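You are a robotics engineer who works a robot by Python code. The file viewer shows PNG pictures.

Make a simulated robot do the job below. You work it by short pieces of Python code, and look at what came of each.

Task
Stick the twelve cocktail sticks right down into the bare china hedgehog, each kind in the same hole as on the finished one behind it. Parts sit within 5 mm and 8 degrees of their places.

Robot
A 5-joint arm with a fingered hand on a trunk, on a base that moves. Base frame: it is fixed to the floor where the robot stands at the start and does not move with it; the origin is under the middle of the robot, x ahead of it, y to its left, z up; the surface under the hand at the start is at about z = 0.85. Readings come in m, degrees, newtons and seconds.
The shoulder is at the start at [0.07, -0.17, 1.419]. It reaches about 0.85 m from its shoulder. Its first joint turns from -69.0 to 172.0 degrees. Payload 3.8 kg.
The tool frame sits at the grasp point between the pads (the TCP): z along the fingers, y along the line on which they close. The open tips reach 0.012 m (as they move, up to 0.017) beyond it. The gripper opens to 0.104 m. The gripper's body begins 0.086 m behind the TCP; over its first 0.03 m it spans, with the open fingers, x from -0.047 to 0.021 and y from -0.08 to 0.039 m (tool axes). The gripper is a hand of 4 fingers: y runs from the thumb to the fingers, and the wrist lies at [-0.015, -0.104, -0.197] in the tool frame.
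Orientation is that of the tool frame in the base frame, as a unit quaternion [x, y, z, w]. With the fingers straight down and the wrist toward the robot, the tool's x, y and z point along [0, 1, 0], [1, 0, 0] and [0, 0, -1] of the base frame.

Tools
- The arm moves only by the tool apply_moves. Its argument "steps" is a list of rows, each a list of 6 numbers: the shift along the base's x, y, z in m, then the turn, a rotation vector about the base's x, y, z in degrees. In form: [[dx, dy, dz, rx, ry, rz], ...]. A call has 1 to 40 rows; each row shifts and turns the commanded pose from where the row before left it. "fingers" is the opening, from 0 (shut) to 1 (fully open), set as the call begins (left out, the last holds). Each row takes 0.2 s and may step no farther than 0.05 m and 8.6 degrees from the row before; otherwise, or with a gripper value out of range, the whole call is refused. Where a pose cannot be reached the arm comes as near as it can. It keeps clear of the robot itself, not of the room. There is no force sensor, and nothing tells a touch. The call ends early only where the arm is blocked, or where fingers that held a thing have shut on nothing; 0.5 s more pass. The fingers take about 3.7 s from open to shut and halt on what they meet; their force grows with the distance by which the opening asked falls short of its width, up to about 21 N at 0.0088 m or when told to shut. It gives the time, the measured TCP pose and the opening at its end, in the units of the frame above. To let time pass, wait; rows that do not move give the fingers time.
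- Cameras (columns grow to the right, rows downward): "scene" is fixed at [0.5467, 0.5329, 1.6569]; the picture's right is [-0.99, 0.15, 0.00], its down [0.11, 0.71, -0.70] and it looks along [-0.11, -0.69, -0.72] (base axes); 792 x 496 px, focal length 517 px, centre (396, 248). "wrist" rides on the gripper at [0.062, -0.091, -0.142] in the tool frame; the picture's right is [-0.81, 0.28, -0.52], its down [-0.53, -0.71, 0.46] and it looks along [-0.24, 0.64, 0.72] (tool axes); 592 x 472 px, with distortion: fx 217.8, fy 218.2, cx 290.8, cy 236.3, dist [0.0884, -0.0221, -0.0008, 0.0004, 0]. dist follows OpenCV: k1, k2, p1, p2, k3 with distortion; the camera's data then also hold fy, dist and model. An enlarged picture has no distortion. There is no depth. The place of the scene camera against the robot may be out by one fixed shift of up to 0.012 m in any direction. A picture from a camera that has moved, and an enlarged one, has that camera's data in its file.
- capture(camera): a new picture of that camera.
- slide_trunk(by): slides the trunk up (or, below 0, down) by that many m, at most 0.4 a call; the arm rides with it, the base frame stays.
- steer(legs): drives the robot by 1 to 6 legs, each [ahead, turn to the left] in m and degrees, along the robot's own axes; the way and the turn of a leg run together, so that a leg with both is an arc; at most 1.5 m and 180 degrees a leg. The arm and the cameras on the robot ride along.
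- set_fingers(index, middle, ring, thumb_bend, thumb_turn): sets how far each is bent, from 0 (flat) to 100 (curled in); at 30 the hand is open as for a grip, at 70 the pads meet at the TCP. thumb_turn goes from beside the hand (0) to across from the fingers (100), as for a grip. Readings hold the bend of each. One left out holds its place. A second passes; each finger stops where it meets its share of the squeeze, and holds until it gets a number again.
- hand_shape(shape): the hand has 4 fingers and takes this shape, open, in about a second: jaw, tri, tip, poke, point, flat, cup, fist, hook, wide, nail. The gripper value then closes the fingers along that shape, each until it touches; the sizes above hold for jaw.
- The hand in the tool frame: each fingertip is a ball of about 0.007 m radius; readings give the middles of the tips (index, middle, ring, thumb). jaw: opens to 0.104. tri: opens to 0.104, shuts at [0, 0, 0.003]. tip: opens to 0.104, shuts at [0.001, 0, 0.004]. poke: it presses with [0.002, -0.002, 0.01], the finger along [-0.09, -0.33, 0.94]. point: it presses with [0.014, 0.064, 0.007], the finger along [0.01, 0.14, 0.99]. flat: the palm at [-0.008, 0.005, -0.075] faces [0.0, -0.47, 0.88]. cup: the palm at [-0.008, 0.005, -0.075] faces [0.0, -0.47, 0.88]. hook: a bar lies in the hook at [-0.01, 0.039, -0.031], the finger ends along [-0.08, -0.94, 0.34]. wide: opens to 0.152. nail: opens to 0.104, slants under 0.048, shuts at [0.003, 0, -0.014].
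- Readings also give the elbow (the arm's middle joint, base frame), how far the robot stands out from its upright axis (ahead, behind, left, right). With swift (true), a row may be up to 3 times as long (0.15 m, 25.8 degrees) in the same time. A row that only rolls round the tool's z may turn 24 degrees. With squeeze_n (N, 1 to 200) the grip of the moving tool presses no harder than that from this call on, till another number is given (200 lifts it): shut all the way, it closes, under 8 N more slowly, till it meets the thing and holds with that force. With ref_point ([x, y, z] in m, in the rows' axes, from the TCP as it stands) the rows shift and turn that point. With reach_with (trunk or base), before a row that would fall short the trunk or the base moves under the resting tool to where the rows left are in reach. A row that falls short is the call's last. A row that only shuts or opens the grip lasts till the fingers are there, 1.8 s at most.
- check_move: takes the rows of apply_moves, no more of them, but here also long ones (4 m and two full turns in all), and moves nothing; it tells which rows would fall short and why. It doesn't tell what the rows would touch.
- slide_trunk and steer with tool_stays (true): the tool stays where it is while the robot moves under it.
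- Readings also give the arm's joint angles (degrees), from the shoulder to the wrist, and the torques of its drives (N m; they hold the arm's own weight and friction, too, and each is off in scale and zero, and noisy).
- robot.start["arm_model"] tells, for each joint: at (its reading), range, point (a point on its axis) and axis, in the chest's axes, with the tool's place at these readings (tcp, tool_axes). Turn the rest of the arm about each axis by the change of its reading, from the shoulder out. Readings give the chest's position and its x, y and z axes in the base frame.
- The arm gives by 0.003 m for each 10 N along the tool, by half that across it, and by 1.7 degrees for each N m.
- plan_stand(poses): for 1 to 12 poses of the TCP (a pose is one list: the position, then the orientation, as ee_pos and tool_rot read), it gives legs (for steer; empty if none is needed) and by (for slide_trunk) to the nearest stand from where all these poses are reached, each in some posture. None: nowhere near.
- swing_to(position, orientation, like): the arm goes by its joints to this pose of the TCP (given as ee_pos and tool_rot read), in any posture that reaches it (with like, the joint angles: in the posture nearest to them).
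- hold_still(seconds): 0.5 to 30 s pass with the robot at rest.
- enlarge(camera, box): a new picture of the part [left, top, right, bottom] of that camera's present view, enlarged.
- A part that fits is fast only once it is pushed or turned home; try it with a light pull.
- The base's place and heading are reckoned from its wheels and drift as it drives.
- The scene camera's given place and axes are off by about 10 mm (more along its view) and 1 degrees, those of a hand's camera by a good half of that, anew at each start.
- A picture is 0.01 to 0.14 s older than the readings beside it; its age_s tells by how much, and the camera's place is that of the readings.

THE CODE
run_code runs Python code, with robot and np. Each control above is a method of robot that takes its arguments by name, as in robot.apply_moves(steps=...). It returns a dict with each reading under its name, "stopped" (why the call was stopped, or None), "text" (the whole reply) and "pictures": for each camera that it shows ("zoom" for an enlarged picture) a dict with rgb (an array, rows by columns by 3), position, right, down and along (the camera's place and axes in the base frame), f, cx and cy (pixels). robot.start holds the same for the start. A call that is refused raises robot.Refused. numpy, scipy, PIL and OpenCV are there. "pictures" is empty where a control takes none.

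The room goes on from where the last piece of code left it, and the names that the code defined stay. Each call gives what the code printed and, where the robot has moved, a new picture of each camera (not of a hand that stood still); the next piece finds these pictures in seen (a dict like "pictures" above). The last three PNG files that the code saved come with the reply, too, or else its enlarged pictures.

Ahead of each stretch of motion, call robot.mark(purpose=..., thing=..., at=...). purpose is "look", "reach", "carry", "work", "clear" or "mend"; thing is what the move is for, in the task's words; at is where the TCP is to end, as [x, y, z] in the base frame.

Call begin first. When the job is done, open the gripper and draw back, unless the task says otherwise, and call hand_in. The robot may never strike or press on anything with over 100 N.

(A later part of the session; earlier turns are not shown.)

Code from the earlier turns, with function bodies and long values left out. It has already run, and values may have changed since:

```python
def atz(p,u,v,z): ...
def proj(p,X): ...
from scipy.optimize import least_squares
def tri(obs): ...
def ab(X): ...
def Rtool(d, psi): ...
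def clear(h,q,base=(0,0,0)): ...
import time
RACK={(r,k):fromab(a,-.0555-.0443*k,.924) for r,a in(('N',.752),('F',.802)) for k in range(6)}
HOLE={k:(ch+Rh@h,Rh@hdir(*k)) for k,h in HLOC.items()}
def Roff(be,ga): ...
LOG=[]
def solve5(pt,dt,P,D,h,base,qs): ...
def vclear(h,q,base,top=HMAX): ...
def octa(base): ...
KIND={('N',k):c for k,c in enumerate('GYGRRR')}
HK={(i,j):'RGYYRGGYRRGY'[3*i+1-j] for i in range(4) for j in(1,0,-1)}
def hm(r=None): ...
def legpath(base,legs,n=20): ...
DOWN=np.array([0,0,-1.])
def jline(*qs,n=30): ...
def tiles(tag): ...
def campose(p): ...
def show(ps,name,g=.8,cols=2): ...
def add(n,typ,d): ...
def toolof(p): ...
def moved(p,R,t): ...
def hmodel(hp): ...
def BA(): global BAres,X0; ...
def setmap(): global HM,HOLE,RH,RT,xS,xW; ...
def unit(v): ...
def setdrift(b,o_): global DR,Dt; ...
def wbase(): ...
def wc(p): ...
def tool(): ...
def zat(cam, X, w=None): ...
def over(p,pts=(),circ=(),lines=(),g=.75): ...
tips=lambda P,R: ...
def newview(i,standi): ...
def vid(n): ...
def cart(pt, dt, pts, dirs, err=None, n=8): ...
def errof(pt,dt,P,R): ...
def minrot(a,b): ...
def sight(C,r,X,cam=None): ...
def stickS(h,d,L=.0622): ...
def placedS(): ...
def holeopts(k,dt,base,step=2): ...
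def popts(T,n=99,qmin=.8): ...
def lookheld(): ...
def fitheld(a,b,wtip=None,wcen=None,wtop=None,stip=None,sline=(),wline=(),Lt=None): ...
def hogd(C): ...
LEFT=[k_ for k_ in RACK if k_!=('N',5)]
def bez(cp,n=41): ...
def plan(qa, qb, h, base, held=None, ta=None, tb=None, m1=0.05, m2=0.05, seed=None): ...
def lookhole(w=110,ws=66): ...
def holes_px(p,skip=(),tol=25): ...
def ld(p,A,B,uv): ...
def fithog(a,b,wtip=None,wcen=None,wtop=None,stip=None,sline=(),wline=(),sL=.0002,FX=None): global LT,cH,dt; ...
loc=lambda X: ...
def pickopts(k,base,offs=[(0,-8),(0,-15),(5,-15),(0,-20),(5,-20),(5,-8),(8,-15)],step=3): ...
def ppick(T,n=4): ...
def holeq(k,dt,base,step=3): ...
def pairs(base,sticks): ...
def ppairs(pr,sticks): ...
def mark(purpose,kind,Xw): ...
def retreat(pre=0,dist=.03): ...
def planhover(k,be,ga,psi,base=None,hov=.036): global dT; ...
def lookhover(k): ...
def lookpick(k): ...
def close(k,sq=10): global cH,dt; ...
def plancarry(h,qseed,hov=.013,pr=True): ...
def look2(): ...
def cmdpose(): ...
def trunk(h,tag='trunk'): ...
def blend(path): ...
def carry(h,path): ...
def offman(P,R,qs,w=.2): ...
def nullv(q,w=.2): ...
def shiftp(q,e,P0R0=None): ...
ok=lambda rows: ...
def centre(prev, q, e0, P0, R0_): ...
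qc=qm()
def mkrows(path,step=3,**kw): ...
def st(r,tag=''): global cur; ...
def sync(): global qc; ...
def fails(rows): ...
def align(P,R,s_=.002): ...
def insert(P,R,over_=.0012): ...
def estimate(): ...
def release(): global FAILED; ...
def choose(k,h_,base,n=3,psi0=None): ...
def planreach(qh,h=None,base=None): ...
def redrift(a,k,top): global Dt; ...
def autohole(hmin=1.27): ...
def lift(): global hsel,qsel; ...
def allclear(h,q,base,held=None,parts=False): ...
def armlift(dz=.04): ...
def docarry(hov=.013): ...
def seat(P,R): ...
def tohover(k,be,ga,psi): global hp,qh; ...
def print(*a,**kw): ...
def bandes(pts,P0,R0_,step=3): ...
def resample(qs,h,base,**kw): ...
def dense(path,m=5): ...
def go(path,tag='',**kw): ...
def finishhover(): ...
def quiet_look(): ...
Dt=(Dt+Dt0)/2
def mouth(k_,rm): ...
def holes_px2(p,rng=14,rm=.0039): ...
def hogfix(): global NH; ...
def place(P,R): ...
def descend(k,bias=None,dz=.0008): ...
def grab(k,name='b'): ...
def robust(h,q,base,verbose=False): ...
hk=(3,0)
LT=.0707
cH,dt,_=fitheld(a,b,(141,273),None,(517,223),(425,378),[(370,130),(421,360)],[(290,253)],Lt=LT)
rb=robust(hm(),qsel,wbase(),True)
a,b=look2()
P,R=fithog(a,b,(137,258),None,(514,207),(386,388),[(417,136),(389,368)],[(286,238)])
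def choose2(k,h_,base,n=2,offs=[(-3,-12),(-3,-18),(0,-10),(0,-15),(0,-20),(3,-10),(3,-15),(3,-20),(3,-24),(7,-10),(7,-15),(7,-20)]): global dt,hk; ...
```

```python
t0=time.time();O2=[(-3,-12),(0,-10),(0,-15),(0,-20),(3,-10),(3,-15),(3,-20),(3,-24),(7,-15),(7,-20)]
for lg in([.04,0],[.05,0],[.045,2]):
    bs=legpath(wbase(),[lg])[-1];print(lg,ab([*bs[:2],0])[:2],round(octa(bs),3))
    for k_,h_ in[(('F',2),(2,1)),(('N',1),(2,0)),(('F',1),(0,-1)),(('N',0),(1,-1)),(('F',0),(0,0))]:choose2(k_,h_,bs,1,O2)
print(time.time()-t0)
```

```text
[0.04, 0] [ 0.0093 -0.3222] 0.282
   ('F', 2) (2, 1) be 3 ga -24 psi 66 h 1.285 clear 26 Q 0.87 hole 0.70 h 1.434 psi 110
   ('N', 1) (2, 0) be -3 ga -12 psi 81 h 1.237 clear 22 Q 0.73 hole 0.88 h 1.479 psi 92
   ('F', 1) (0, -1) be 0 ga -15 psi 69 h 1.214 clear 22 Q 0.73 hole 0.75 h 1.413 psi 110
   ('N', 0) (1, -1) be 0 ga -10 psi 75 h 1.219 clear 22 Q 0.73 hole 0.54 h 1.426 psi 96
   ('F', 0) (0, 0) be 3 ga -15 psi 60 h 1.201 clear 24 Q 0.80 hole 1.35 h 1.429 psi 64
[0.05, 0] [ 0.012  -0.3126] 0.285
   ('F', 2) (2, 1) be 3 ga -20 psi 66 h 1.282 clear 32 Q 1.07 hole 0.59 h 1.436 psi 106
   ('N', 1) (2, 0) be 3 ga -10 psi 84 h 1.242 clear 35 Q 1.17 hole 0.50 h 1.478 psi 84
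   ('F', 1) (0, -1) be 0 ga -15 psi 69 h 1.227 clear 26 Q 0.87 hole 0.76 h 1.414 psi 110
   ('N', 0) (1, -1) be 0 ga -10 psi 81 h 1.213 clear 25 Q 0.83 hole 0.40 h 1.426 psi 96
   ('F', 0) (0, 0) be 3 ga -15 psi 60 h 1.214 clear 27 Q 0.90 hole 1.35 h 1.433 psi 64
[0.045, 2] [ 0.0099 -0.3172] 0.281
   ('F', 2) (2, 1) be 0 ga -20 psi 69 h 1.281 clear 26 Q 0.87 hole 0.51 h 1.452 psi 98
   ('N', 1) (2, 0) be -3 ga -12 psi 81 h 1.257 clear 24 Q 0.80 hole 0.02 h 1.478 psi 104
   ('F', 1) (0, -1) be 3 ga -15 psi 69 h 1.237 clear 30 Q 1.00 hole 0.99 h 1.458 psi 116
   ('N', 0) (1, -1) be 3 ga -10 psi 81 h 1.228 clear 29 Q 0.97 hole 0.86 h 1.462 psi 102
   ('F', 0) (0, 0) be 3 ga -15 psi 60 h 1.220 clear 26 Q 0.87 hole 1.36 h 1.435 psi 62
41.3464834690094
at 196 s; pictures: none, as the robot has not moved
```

```python
k=('F',2);LP=legpath(wbase(),[[.04,0]]);bs=LP[-1];mark('reach',KIND[k],RACK[k]);sync();hp,qh=planhover(k,3,-23,66,bs)
path,c=planreach(qh);cr=min(clear(hm(),qh,b_)[0] for b_ in LP);print(cr);assert c[0]>.025 and c[1]>.007 and cr>.03
go(path,'to hover',vmax=.036,wmax=6.3,v0=.35,v1=.4)
r=st(robot.steer(legs=[[.04,0]]),'roll');assert not r['stopped'];sync();print(ab([*wbase()[:2],0]),wbase()[2],vclear(hp,qc,wbase()));assert vclear(hp,qc,wbase())[0]>20
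trunk(hp);a=lookhover(k)
```

```text
grasp 1.281 [-52.1  97.5  58.5  22.1  71.5] hover [-49.8  97.9  49.8  41.4  59.2] 0.0 clear [ 0.027 14.   ] (46, 20)
plan: length 0.53, clear env/hog/self [ 41.  12. 120.] at [56  0  0] zmax 1.177
   [-58.  54. 103.  23. -10.] [ 0.3806 -0.2305  0.9733]
   [-57.  68.  98.  35.  -1.] [ 0.4089 -0.1979  1.0116]
   [-51.  85.  87.  55.  19.] [ 0.47   -0.1484  1.0853]
   [-46.  96.  72.  68.  39.] [ 0.5495 -0.124   1.1566]
   [-45.  98.  59.  66.  51.] [ 0.6503 -0.1335  1.1755]
   [-50.  98.  50.  41.  59.] [ 0.7921 -0.1834  1.1603]
0.0461263593726831
   band [ 0.5 -0.1 -0.2  0.3 -0.1 -0.6 -1.  -0.5]
to hover (20 rows) t 200.6  open 0.0257 q [-49.8, 97.9, 49.9, 41.3, 59.2] h 1.4776
roll t 201.9  open 0.0257 q [-49.8, 98.0, 49.9, 41.3, 59.1] h 1.4779
[ 0.0103 -0.3194  0.    ] 51.46367849037115 (45, 20)
trunk t 204.8  open 0.0257 q [-49.8, 98.0, 49.8, 41.4, 59.2] h 1.2797
pinch - item [-0.0017 -0.0003  0.0353]
pred top [[390.6 239.1]] holes {('N', 1): [178.6, -66.3], ('N', 2): [37.3, 42.0], ('N', 3): [-152.2, 187.2], ('F', 1): [291.9, 107.8], ('F', 2): [176.2, 231.7], ('F', 3): [24.3, 394.1]}
at 205 s; pictures: scene, wrist, a.png
```

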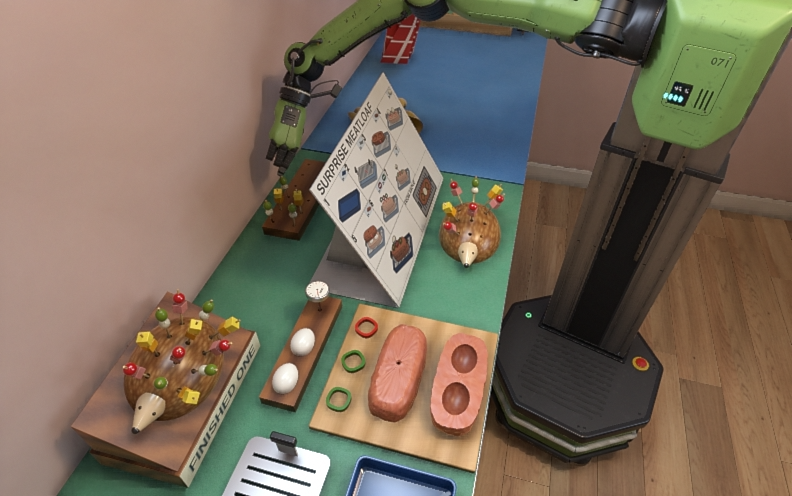

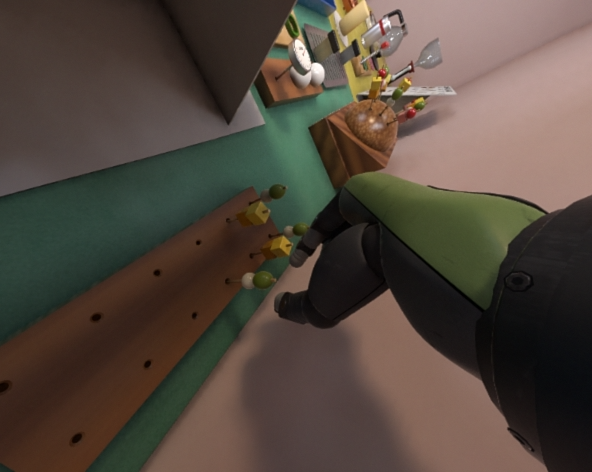

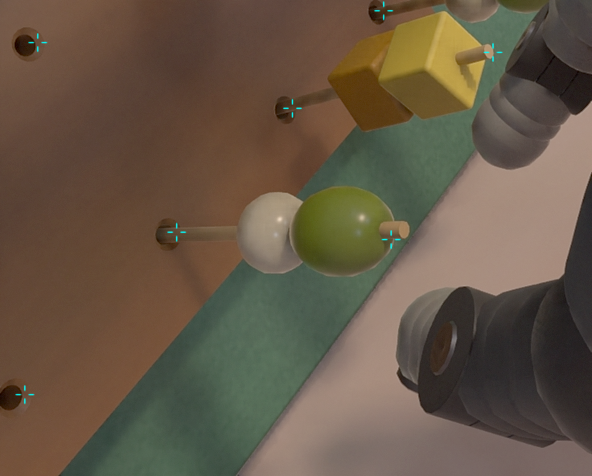

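```python
def rackfix(a,holes,tops):
    global Dt
    X=[RH[x] for x in holes]+[RT[x] for x in tops];uv=list(holes.values())+list(tops.values())
    r=least_squares(lambda x:np.r_[(proj(moved(a,np.eye(3),x),X)-uv).ravel(),x/[.005,.005,.002]],np.zeros(3),x_scale=.001);print('rackfix',r.x,r.fun.round(1));Dt=Dt+r.x;return moved(a,np.eye(3),r.x)
def newtop(k,X):
    print('top moved',ab(X-RT[k]),'lean',ab(X-RH[k]));RT[k]=X;RACK[k]=X-.0141*unit(X-RH[k])
a=rackfix(a,{('N',2):(27,44),('F',1):(285,110),('F',2):(167,234),('F',3):(12,396),('F',0):(377,13)},{('F',1):(490,51)})
newtop(k,atz(a,404,230,RT[k][2]));print(Dt)
b=zat('scene',RT['F',1]+[0,0,-.01],80);show([over(b,[RT[x] for x in LEFT],g=.65)],'a');print({x:proj(b,RT[x])[0].round(1).tolist() for x in LEFT})
```

```text
rackfix [ 0.0019  0.0014 -0.0003] [-0.1 -1.3  0.5 -1.1  0.8 -0.   1.1  2.4  1.  -2.5 -3.2  1.6  0.4  0.3 -0.1]
top moved [0.0021 0.0055 0.    ] lean [0.0058 0.0027 0.0635]
[ 0.0007 -0.0026 -0.0003]
{('N', 0): [532.1, 357.4], ('N', 1): [581.8, 228.1], ('F', 0): [279.5, 336.1], ('F', 1): [388.5, 212.9], ('F', 2): [429.9, 88.8]}
at 205 s; pictures: a.png
```

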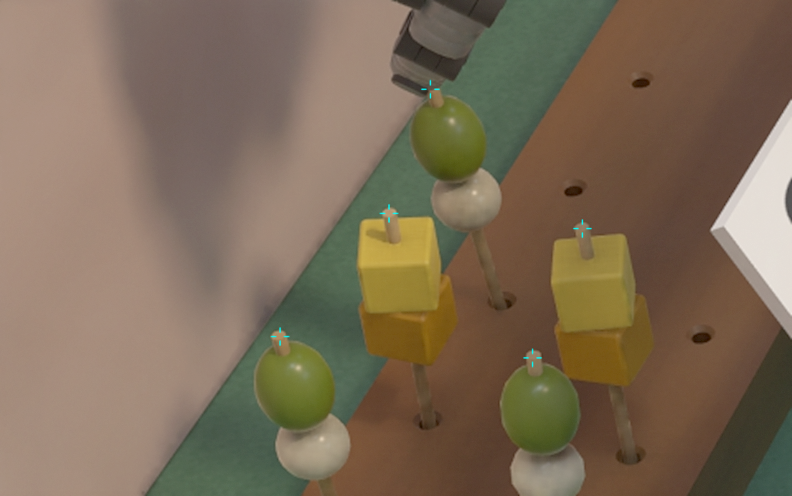

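```python
Xs=atz(b,434,92,RT[k][2]);print(tri([(a,404,230),(b,434,92)]),Xs,RT[k]);newtop(k,(Xs+RT[k])/2)
descend(k,0);grab(k);hk=(2,1);lift();a,b=look2()
```

```text
(array([ 0.69  , -0.4401,  0.9379]), [0.0006, 0.0006]) [ 0.6894 -0.439   0.9383] [ 0.6904 -0.4403  0.9383]
top moved [-0.0007  0.0004  0.    ] lean [0.0051 0.0031 0.0635]
clear [ 0.026 14.   ]
down (6 rows) t 206.3  open 0.0257 q [-52.6, 98.3, 59.1, 20.4, 73.5] h 1.2823
pinch - item [-0.0003  0.0002 -0.0009]
close t 207.8  open 0.0087 q [-52.6, 98.3, 59.1, 20.4, 73.4] h 1.2822
dt [ 0.4569 -0.01    0.8894]
score 0.70 robust 0.82   psi  102 h 1.442 [-56.  69.  97.  30.  32.] clear 43 cw 0.70 ca -0.57 sight 32 nb 7 Q 1.0
score 0.68 robust 0.80   psi  100 h 1.445 [-56.  68.  98.  28.  33.] clear 47 cw 0.74 ca -0.59 sight 32 nb 6 Q 1.0
score 0.53 robust 0.65   psi  104 h 1.439 [-56.  69.  96.  32.  31.] clear 38 cw 0.68 ca -0.54 sight 32 nb 8 Q 1.0
lift t 210.2  open 0.0087 q [-52.6, 98.4, 58.9, 20.7, 73.5] h 1.4406
pred wrist tip,top [[108.1, 255.9], [549.3, 217.8]] scene tip, mid [[1030.3, 378.6], [972.2, 195.6]] torq [8.23, 10.89, -4.56, -0.05, 0.18]
at 210 s; pictures: scene, wrist, b.png, a.png
```

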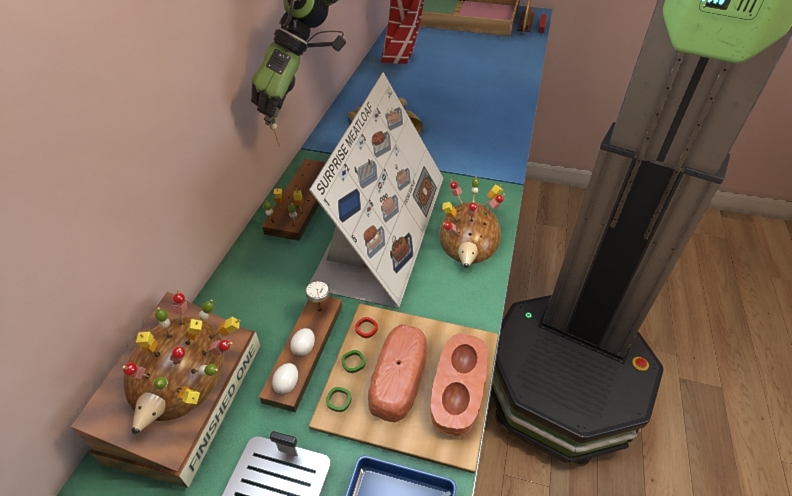

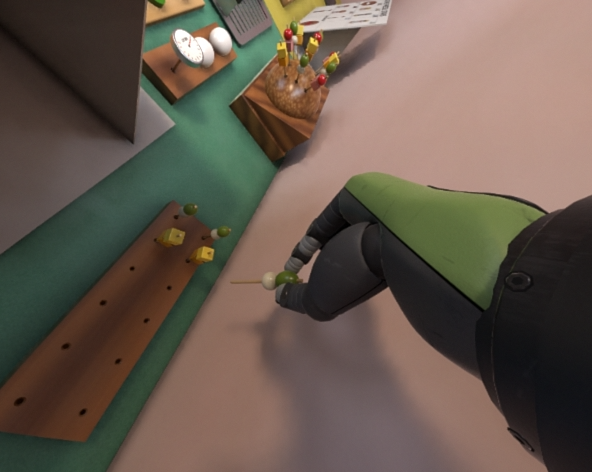

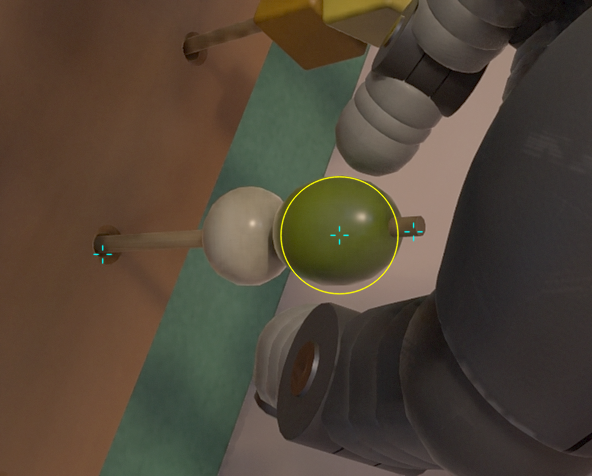

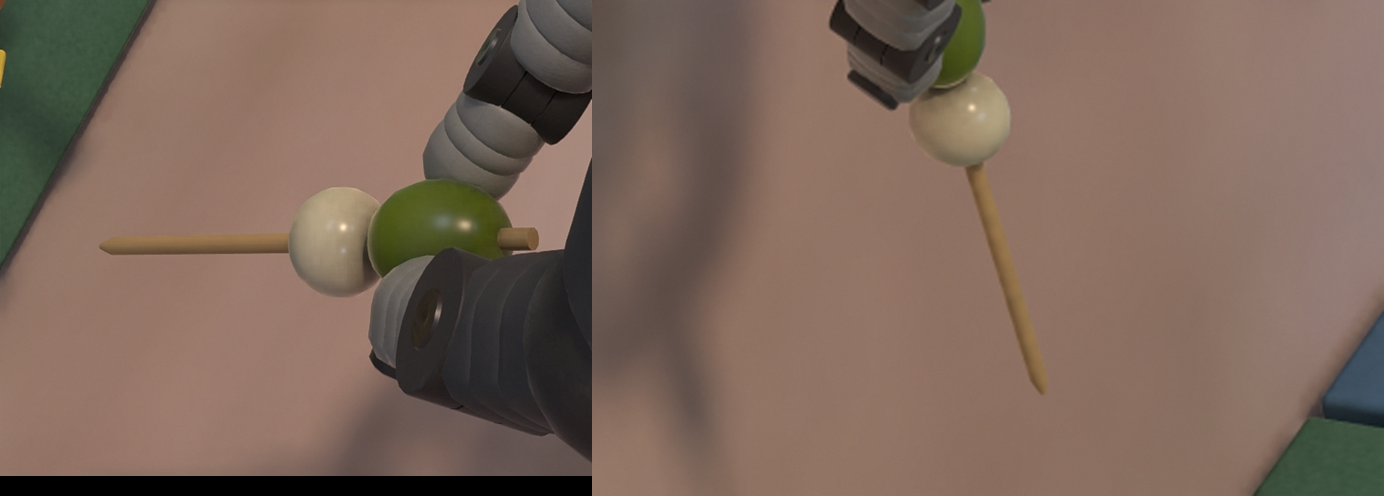

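```python
cH,dt,_=fitheld(a,b,(99,247),None,(534,239),(451,395),[(382,168),(446,377)],[(285,243)],Lt=LT);print(cur['fingertips'],[(t,r['fingertips'][0],r['fingertips'][3]) for t,r in LOG[-2:]])
rb=robust(hm(),qsel,wbase(),True);print(rb);autohole(1.3)
```

```text
held c [ 0.0014 -0.0024  0.0046] d [0.4764 0.0346 0.8785] L 0.0706 scene off [7.4 0.9] sd [0.0045 0.0033 0.0001] res [ 0.5 -1.9  0.9  0.9  0.1  0.   0.  -0.2  0.1 -0.3  0.2 -0.1  0.2  0.1 -0.3]
[[0.002, 0.0112, 0.0046], [-0.0088, -0.0027, -0.0592], [-0.0249, -0.0037, -0.0663], [0.0014, -0.015, 0.0033]] [('close', [0.002, 0.0112, 0.0046], [-0.0004, -0.0148, 0.0031]), ('lift', [0.002, 0.0112, 0.0046], [0.0014, -0.015, 0.0033])]
[1.6121 0.8012 0.8326 9.    ]
score 0.66 robust 0.78   psi  106 h 1.440 [-57.  71.  98.  29.  29.] clear 43 cw 0.75 ca -0.61 sight 31 nb 8 Q 0.9
score 0.59 robust 0.71   psi  104 h 1.443 [-57.  70.  98.  27.  30.] clear 48 cw 0.79 ca -0.64 sight 31 nb 7 Q 0.9
score 0.51 robust 0.64   psi  108 h 1.437 [-57.  71.  97.  31.  28.] clear 39 cw 0.72 ca -0.58 sight 31 nb 8 Q 0.9
at 210 s; pictures: none, as the robot has not moved
```

```python
docarry();a,b=look2()
```

```text
home [-56.  68. 103.  16.  35.] [0.068 0.004 0.151] hover [-57.  74.  93.  42.  23.] [0.02  0.032 0.164]
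plan: length 0.65, clear env/hog/self [ 17.  14. 164.] at [76 80 80] zmax 1.226
Traceback (most recent call last):
  File "code95", line 2, in <module>
    docarry();a,b=look2()
    ~~~~~~~^^
  File "code69", line 6, in docarry
    path,c=plancarry(hm(),qsel,hov,pr=False);assert c[0]>.022 and c[1]>.009,c
                                                    ^^^^^^^^^^^^^^^^^^^^^^^
AssertionError: [0.0172 0.0135 0.1643]
at 210 s; pictures: none, as the robot has not moved
```

```python
def plancarry(h,qseed,hov=.013,pr=False,tf=4):
    hh,hd=HOLE[hk];tipT=cH+LT*dt;b=wbase();Q=[];q=np.array(qseed,float)
    for s_ in(-.008,-.024,-.008,.003,hov,hov+.008):
        q,e=solve5(tipT,dt,hh+s_*hd,-hd,h,b,q);Q.append(q);assert e<.05,(s_,e)
    print('home',Q[1].round(0),np.round(allclear(h,Q[1],b,None,1),3),'hover',Q[4].round(0),np.round(allclear(h,Q[4],b,None,1),3),clear(h,Q[4],b)[1])
    return plan(qc,Q[4],h,b,(cH,dt),tb=(Q[5]-Q[4])*tf if tf else None)
path,c=plancarry(hm(),qsel,.009,tf=1.5)
for q in path[56::3]:print(q.round(0),np.round(allclear(hm(),q,wbase(),(cH,dt),1),3))
assert c[0]>.021 and c[1]>.007
go(path,'carry',vmax=.034,wmax=6,v0=.35,v1=.22);a,b=look2()
```

```text
home [-56.  68. 103.  16.  35.] [0.068 0.004 0.151] hover [-57.  74.  94.  40.  24.] [0.024 0.028 0.163] 18
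plan: length 0.66, clear env/hog/self [ 23.  10. 163.] at [77 80 80] zmax 1.223
[-61.  97.  99.  26.  30.] [0.046 0.027 0.173]
[-61.  94.  99.  28.  28.] [0.041 0.025 0.174]
[-61.  90.  98.  30.  27.] [0.036 0.023 0.174]
[-61.  86.  97.  32.  25.] [0.032 0.022 0.173]
[-60.  83.  96.  35.  25.] [0.028 0.018 0.172]
[-59.  79.  95.  37.  24.] [0.026 0.015 0.171]
[-58.  77.  94.  39.  24.] [0.024 0.013 0.168]
[-57.  75.  94.  40.  24.] [0.023 0.011 0.165]
[-57.  74.  94.  40.  24.] [0.024 0.01  0.163]
   band [ 0.   0.1 -0.2  0.2  0.  -0.1 -0.7  0.2  0.5  0.2 -0. ]
carry (30 rows) t 216.8  open 0.0086 q [-57.1, 73.7, 93.8, 39.5, 24.5] h 1.4398
pred wrist tip,top [[110.6, 243.5], [546.1, 235.4]] scene tip, mid [[1048.1, 371.9], [963.3, 199.0]] torq [0.85, 7.52, 2.61, 0.59, 0.12]
at 217 s; pictures: scene, wrist, a.png
```

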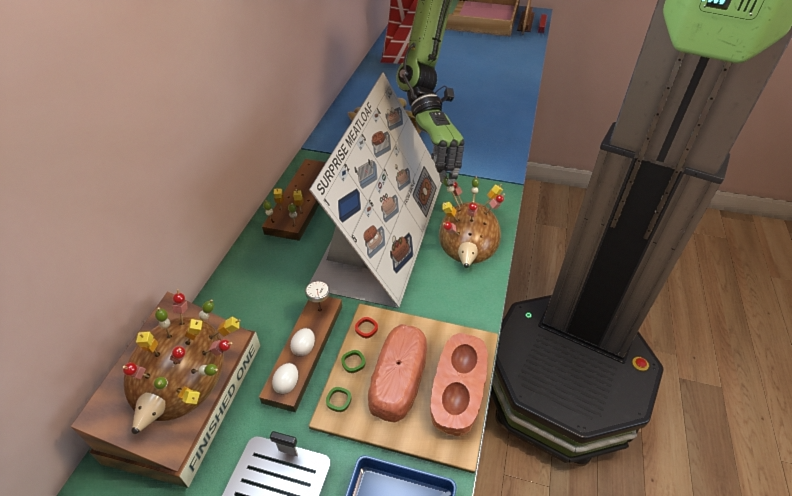

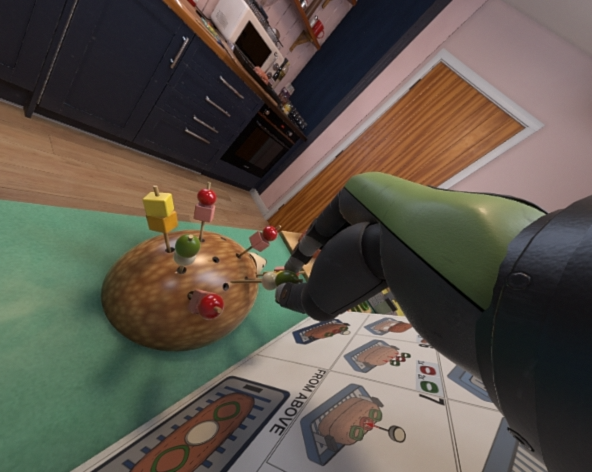

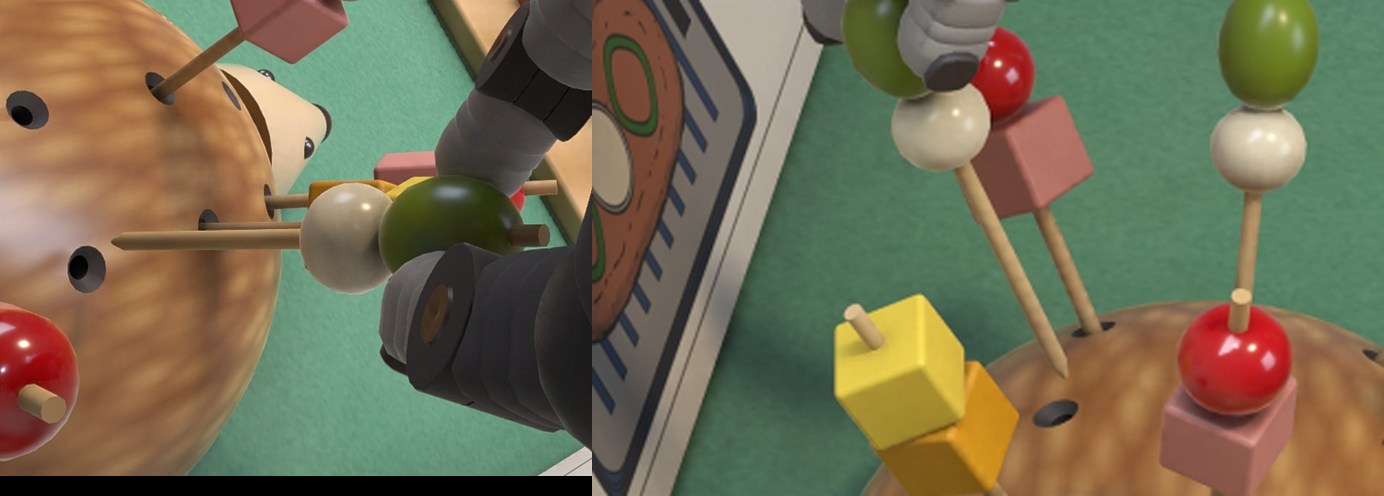

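```python
P,R=fithog(a,b,(110,242),None,(545,235),(475,380),[(371,171),(466,358)],[(296,239)]);assert NH>=2
align(P,R);P,R,e=estimate();a,b=look2()
```

```text
hogfix 2 3 holes [-2.2  0.4  0.3] res 0.3
held c [ 0.0012 -0.0018  0.0057] d [0.4828 0.0367 0.875 ] turned 0.4 L 0.0708 res [-0.2  0.5  0.9  0.7  0.1  0.  -0.  -0.8 -1.6 -0.6  0.2 -0.9 -1.7  0.5  1.8  0.8]
tip over hole 6.2 mm, lateral [-3.6  1.6  2.1] angle 0.6
align (2 rows) t 217.5  open 0.008 q [-56.8, 72.3, 94.4, 36.9, 24.9] h 1.4415
hogfix 2 3 holes [-2.3  0.  -0.1] res 0.3
est: tip over hole 2.4 mm, lateral [-0.6  0.   0.3] angle 0.3
pred wrist tip,top [[110.2, 241.8], [545.4, 236.7]] scene tip, mid [[1048.1, 371.9], [964.6, 198.6]] torq [0.85, 7.52, 2.58, 0.53, 0.19]
at 218 s; pictures: scene, wrist, a.png
```

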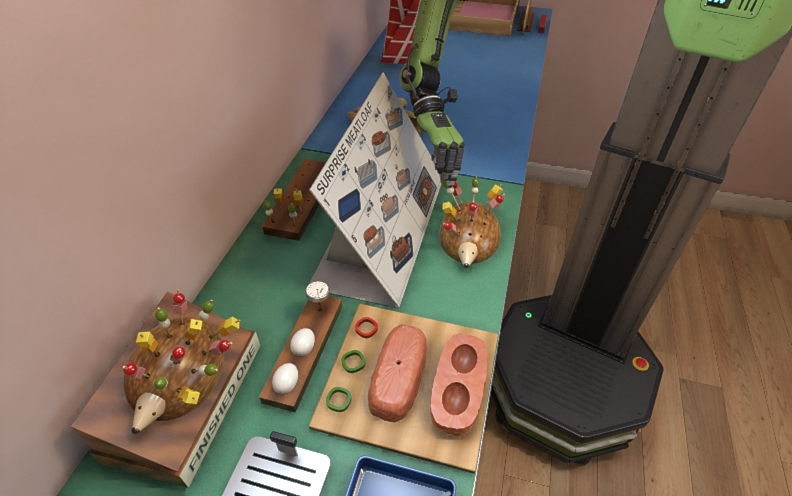

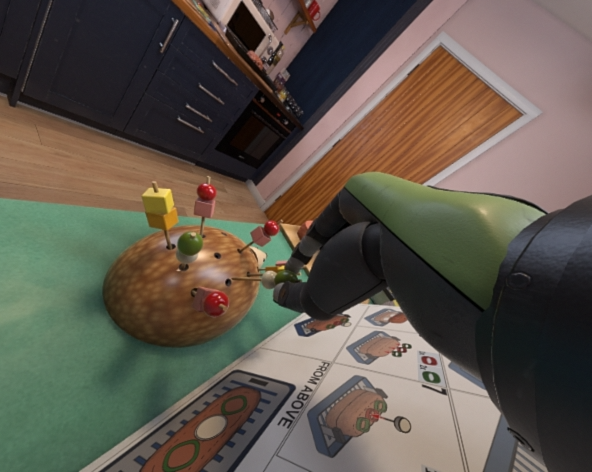

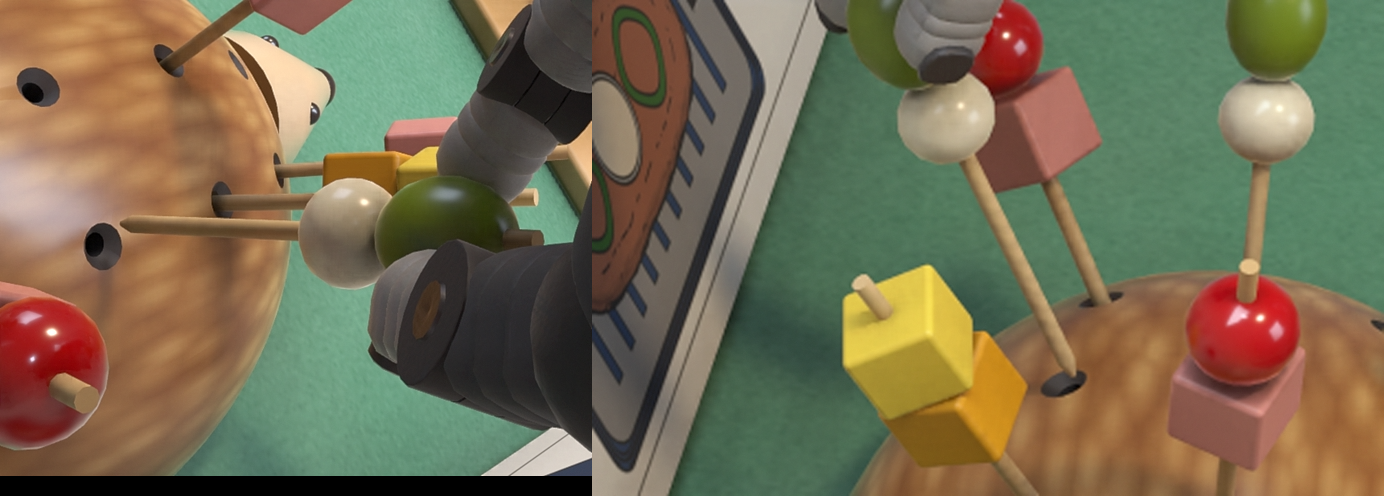

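```python
print([(t,r['fingertips'][0],r['fingertips'][3]) for t,r in LOG[-2:]])
P,R=fithog(a,b,(119,224),None,(539,240),(484,378),[(374,160),(475,357)],[(296,231)]);print(robust(hm(),qsel,wbase(),True))
align(P,R,.0012);P,R,e=estimate();a,b=look2()
```

```text
[('carry (30 rows)', [0.002, 0.0112, 0.0046], [0.0019, -0.0149, 0.0024]), ('align (2 rows)', [0.0008, 0.0116, 0.0054], [0.0037, -0.0149, 0.0032])]
hogfix 2 3 holes [-2.2  0.1 -0.1] res 0.3
held c [ 0.0019 -0.0021  0.0056] d [0.4785 0.0908 0.8734] turned 3.1 L 0.0708 res [ 0.6 -0.2 -0.   0.  -0.   0.5 -0.  -1.1 -1.4 -0.   0.4 -0.8 -1.   0.   1.8  0.8]
tip over hole 2.1 mm, lateral [-2.   3.   1.8] angle 3.2
[1.3641 0.9198 0.7442 9.    ]
align (2 rows) t 218.3  open 0.0071 q [-58.1, 75.4, 96.4, 33.5, 25.3] h 1.4411
hogfix 2 4 holes [-1.7 -0.2 -0.3] res 0.7
est: tip over hole 0.4 mm, lateral [-0.1 -0.6 -0.1] angle 0.5
pred wrist tip,top [[117.9, 232.4], [539.0, 250.4]] scene tip, mid [[1048.5, 370.4], [963.8, 199.3]] torq [0.58, 7.64, 2.3, 0.55, 0.07]
at 218 s; pictures: scene, wrist, a.png
```

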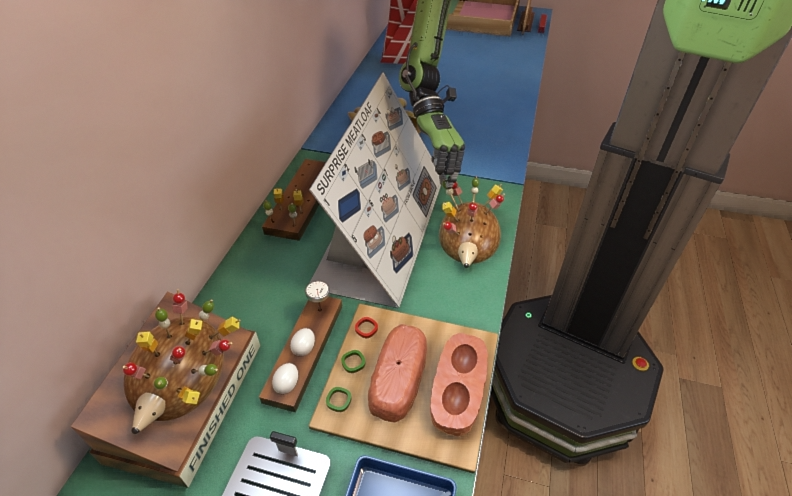

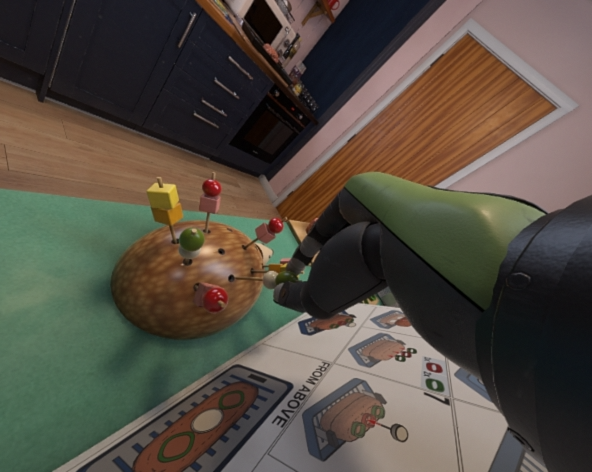

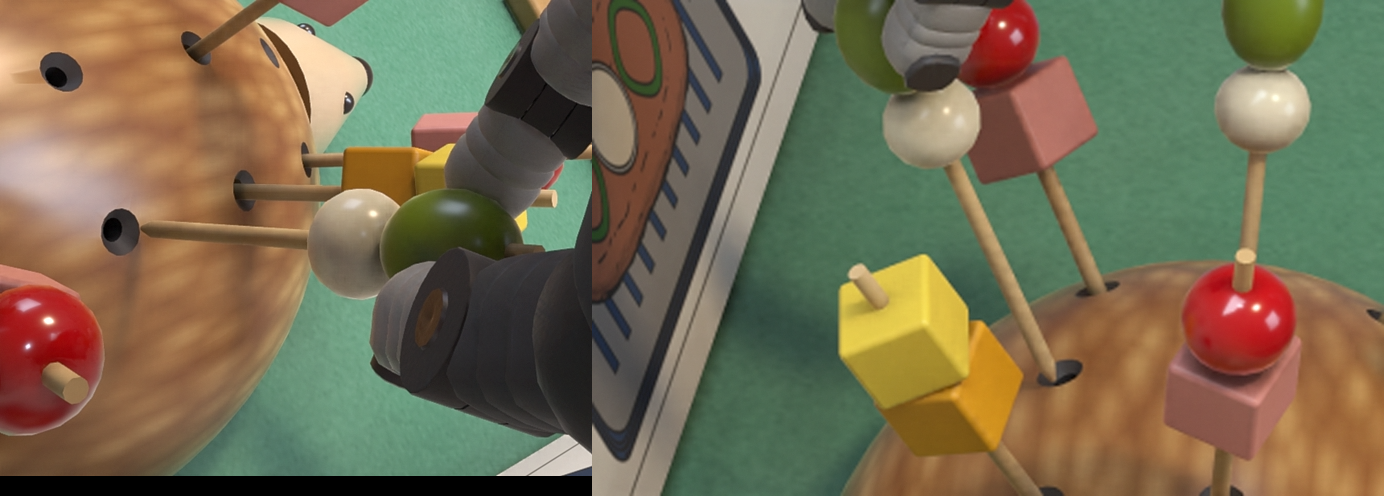

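```python
print([(t,r['fingertips'][0],r['fingertips'][3],r['bend']) for t,r in LOG[-2:]])
P,R=fithog(a,b,(140,229),None,(541,254),(463,383),[(360,166),(454,362)],[(303,239)]);print(robust(hm(),qsel,wbase(),True),hogd((P+R@(cH+LT*dt))[None]),hogd(HOLE[hk][0][None]))
show([zat('wrist',P+R@cH,60),zat('scene',P+R@cH,45)],'b',.7)
```

```text
[('align (2 rows)', [0.0008, 0.0116, 0.0054], [0.0037, -0.0149, 0.0032], [65.0, 100.0, 100.0, 65.0, 100.0]), ('align (2 rows)', [0.0008, 0.0116, 0.0054], [0.0037, -0.0149, 0.0032], [65.0, 100.0, 100.0, 66.0, 100.0])]
hogfix 2 3 holes [-1.7 -0.4 -0.1] res 0.3
held c [ 0.0012 -0.002   0.0056] d [0.4471 0.132  0.8847] turned 3.0 L 0.0708 res [-0.6  0.  -0.   0.3 -0.3  0.4  0.1 -1.1 -1.7 -0.4  0.1 -1.1 -1.2  0.4  1.6  0.7]
tip over hole 0.9 mm, lateral [1.3 3.1 0.3] angle 2.6
-1 [0.0019] [0.0009]
at 218 s; pictures: b.png
```

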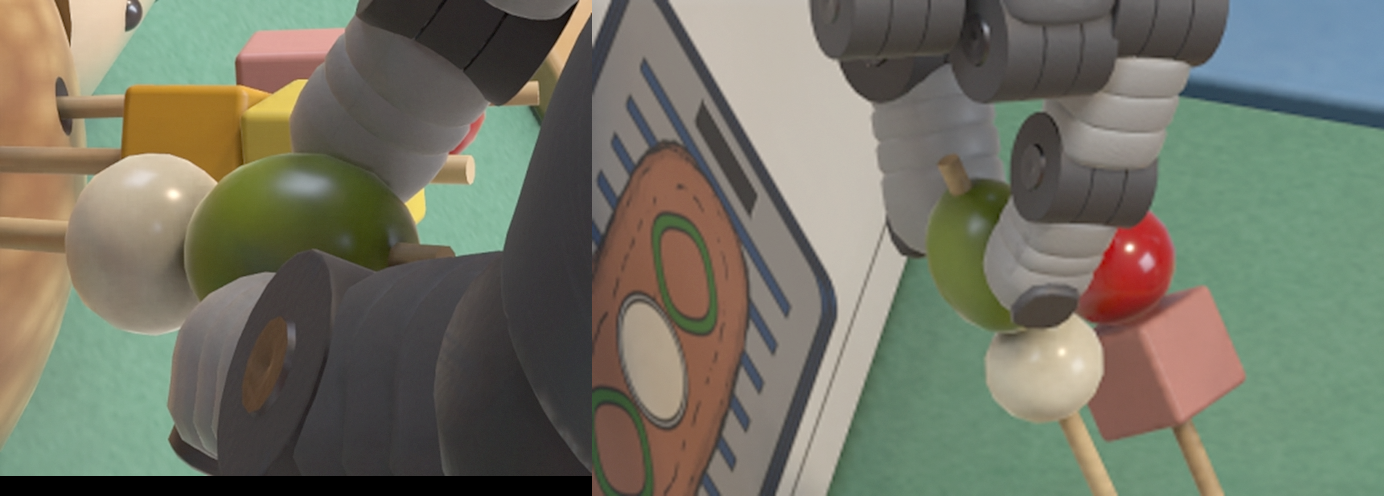

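```python
def nominal():
    hh,hd=HOLE[hk];q=qc;o_=[]
    for s_ in(.006,0,-.008,-.016,-.024):
        q,e=solve5(cH+LT*dt,dt,hh+s_*hd,-hd,hm(),wbase(),q);print('  ',s_,q.round(0),round(e,2),np.round(allclear(hm(),q,wbase(),None,1),3))
nominal();hh,hd=HOLE[hk];mark('mend',HK[hk],hh+.078*hd);tipT=cH+LT*dt;err=errof(tipT,dt,P,R);tp=P+R@tipT
path=cart(tipT,dt,[tp+.004*hd,hh+.006*hd],[R@dt,R@dt],err);print(path[-1],clear(hm(),path[-1],wbase()));assert clear(hm(),path[-1],wbase())[0]>.015
go(path,'ease',vmax=.003,wmax=2,v0=1,v1=1,squeeze=4);P,R,e=estimate();a,b=look2();print(cur['fingertips'],cur['bend'])
```

```text
0.006 [-60.  79.  97.  35.  24.] 0.0 [0.033 0.026 0.171]
   0 [-59.  78.  98.  31.  27.] 0.0 [0.041 0.021 0.17 ]
   -0.008 [-59.  76. 101.  24.  31.] 0.0 [0.053 0.014 0.167]
   -0.016 [-59.  75. 104.  15.  37.] 0.0 [0.068 0.007 0.165]
   -0.024 [-59.  74. 110.   1.  48.] 1.78 [0.074 0.003 0.163]
[-58.4903  76.0938  94.4561  37.8563  22.2884] (np.float64(0.026431677611527607), 18)
ease (3 rows) t 219.4  open 0.0076 q [-58.6, 75.9, 94.6, 37.7, 22.2] h 1.4413
hogfix 2 3 holes [-2.6  0.1  0.9] res 0.5
est: tip over hole 5.5 mm, lateral [-0.1 -0.2  0. ] angle 2.8
pred wrist tip,top [[127.8, 228.7], [528.9, 255.6]] scene tip, mid [[1048.3, 376.7], [964.5, 198.1]] torq [0.3, 7.77, 2.22, 0.51, 0.18]
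[[0.0008, 0.0116, 0.0054], [-0.0091, -0.0035, -0.057], [-0.0253, -0.0052, -0.0641], [0.0002, -0.0158, 0.0038]] [65.0, 100.0, 100.0, 65.0, 100.0]
at 219 s; pictures: scene, wrist, a.png
```

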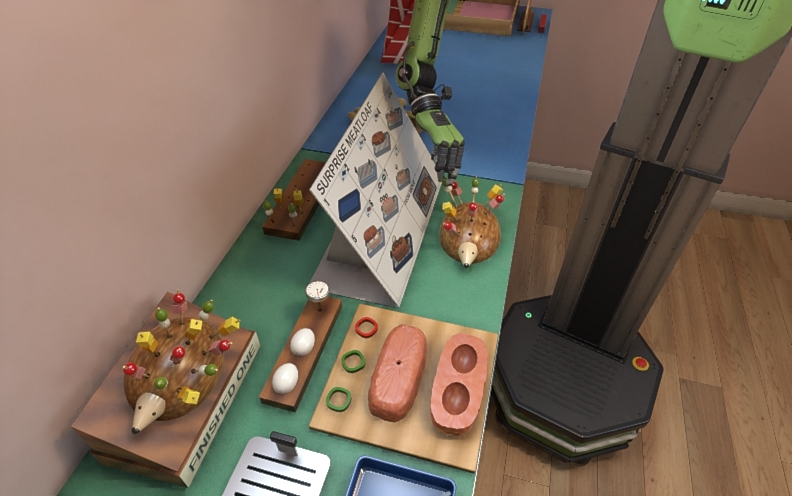

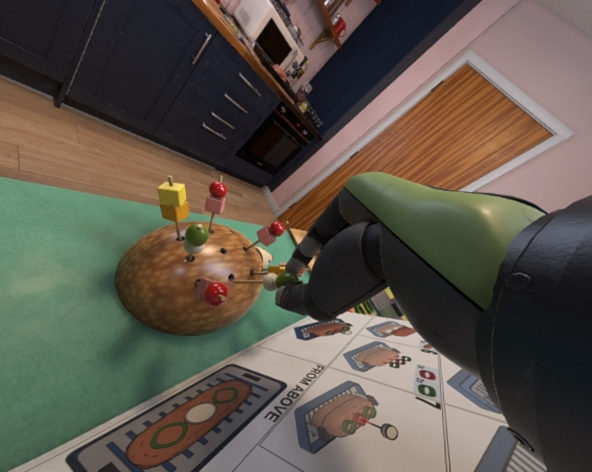

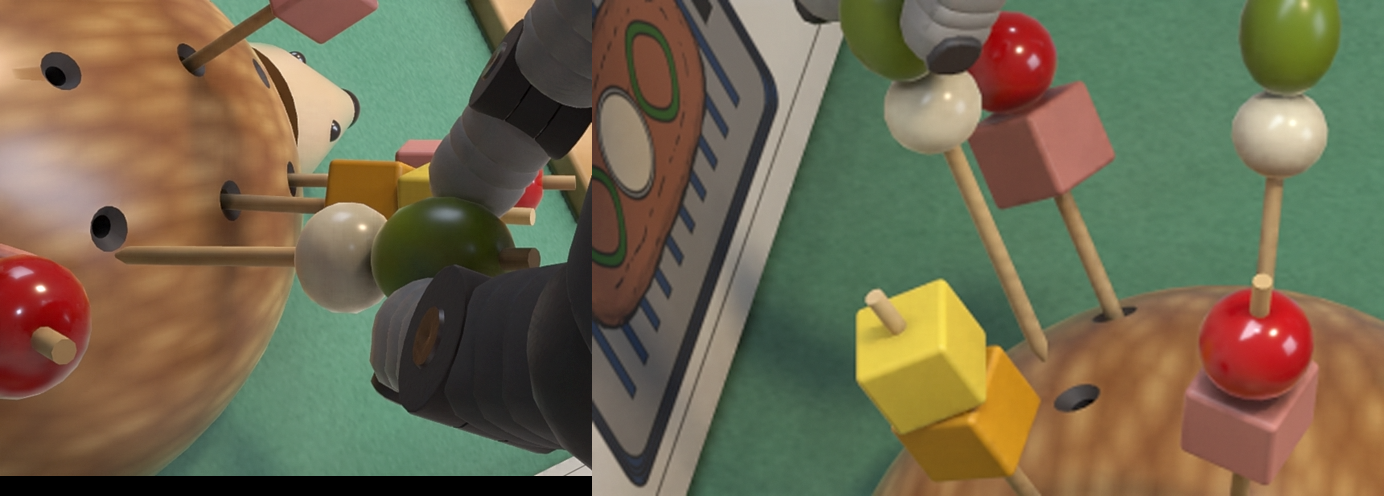

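```python
P,R=fithog(a,b,(114,257),None,(534,258),(454,362),[(361,152),(446,341)],[(291,256)]);nominal()
align(P,R,.006);P,R,e=estimate();a,b=look2();print(cur['fingertips'],cur['bend'])
```

```text
hogfix 2 3 holes [-2.6  0.1  0.9] res 0.5
held c [ 0.0007 -0.003   0.0052] d [0.4563 0.0687 0.8872] turned 3.7 L 0.0708 res [-0.4 -0.8 -0.3 -0.1  0.1 -0.6  0.  -0.9 -1.9  0.  -0.2 -0.7 -0.6 -0.1  1.7 -0.2]
tip over hole 6.1 mm, lateral [ 1.7 -4.9 -2.1] angle 2.1
   0.006 [-58.  75.  95.  36.  26.] 0.0 [0.031 0.026 0.166]
   0 [-58.  74.  97.  33.  28.] 0.0 [0.038 0.02  0.164]
   -0.008 [-58.  73.  99.  27.  31.] 0.0 [0.049 0.014 0.161]
   -0.016 [-57.  72. 102.  20.  35.] 0.0 [0.062 0.008 0.159]
   -0.024 [-57.  70. 106.   9.  41.] 0.0 [0.072 0.002 0.156]
align (2 rows) t 220.1  open 0.008 q [-57.8, 75.7, 95.0, 36.8, 26.5] h 1.4413
hogfix 2 4 holes [-2.1  0.6  0.5] res 0.7
est: tip over hole 6.6 mm, lateral [-0.2  1.   0.4] angle 0.2
pred wrist tip,top [[117.9, 238.9], [539.1, 241.4]] scene tip, mid [[1048.5, 372.1], [963.3, 198.9]] torq [1.16, 7.57, 2.53, 0.48, 0.18]
[[0.0008, 0.0116, 0.0054], [-0.0093, -0.0029, -0.0561], [-0.0246, -0.006, -0.0642], [-0.0002, -0.0161, 0.0034]] [65.0, 99.0, 100.0, 65.0, 100.0]
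at 220 s; pictures: scene, wrist, a.png
```

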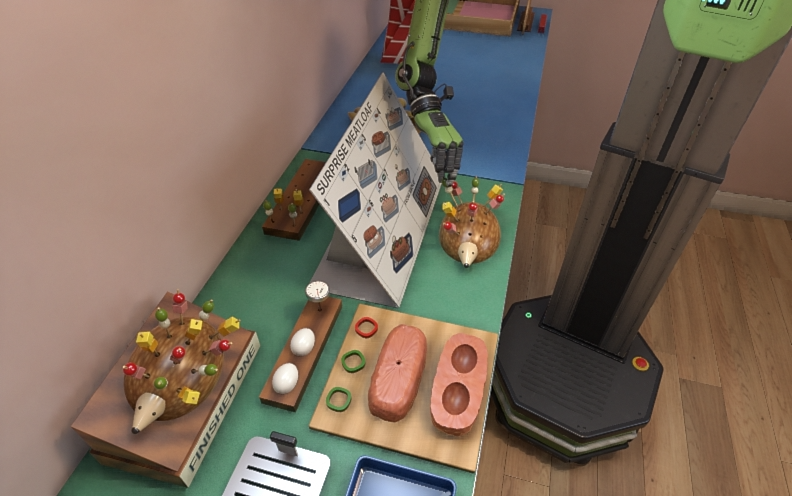

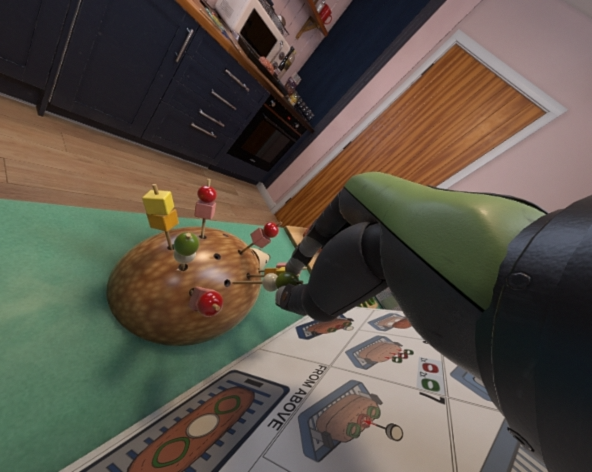

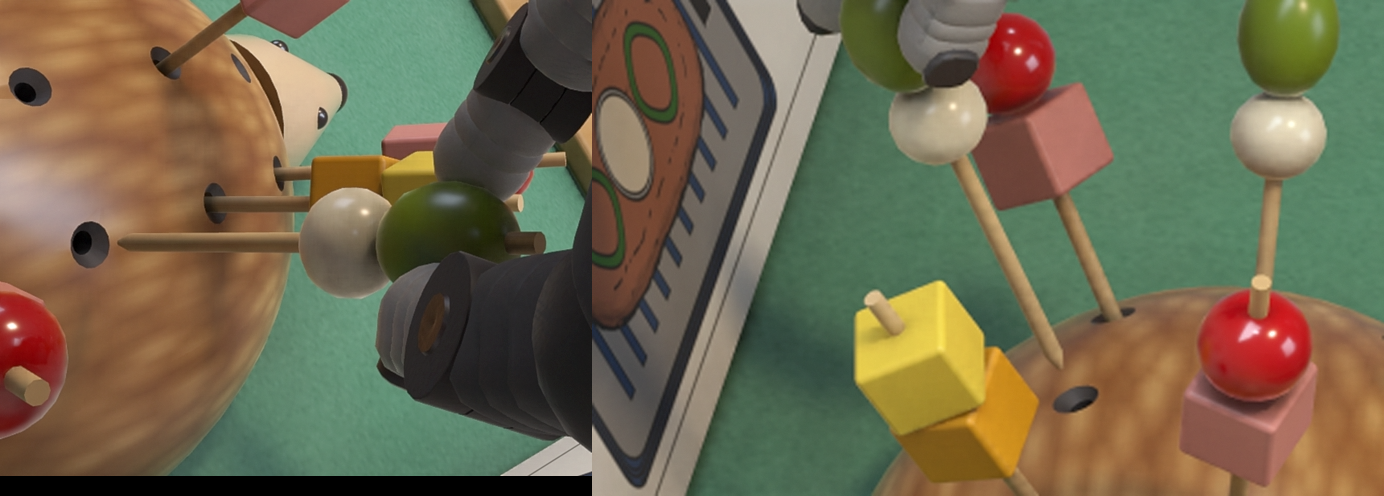

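```python
P,R=fithog(a,b,(117,243),None,(539,243),(470,371),[(369,163),(461,350)],[(295,242)])
mark('work',HK[hk],hh+.05*hd);tipT=cH+LT*dt;err=errof(tipT,dt,P,R)
go(cart(tipT,dt,[hh+.004*hd,hh-.005*hd],[-hd,-hd],err),'enter',vmax=.003,wmax=2.5,v0=1,v1=1);P,R,e=estimate();a,b=look2();print(cur['fingertips'])
```

```text
hogfix 2 4 holes [-2.1  0.6  0.6] res 0.6
held c [ 0.0009 -0.0034  0.0051] d [0.4552 0.0661 0.8879] turned 0.2 L 0.0709 res [ 0.1 -0.3 -0.1  0.3 -0.  -0.   0.  -0.8 -1.7 -0.4 -0.3 -0.8 -1.2  0.6  1.4  0.2]
tip over hole 6.7 mm, lateral [-0.1  0.5  0.2] angle 0.1
enter (4 rows) t 221.4  open 0.0085 q [-57.6, 73.5, 97.7, 29.5, 30.2] h 1.4413
hogfix 1 3 holes [-3.   1.2  0.3] res 0.2
est: tip over hole -7.0 mm, lateral [ 0.6  0.  -0.3] angle 0.1
pred wrist tip,top [[117.3, 239.5], [539.2, 240.8]] scene tip, mid [[1048.5, 371.1], [965.1, 199.3]] torq [0.95, 7.0, 2.61, 0.4, 0.08]
[[0.0008, 0.0116, 0.0054], [-0.0091, -0.0032, -0.0547], [-0.0246, -0.006, -0.0642], [0.0009, -0.0159, 0.0028]]
at 221 s; pictures: scene, wrist, a.png
```

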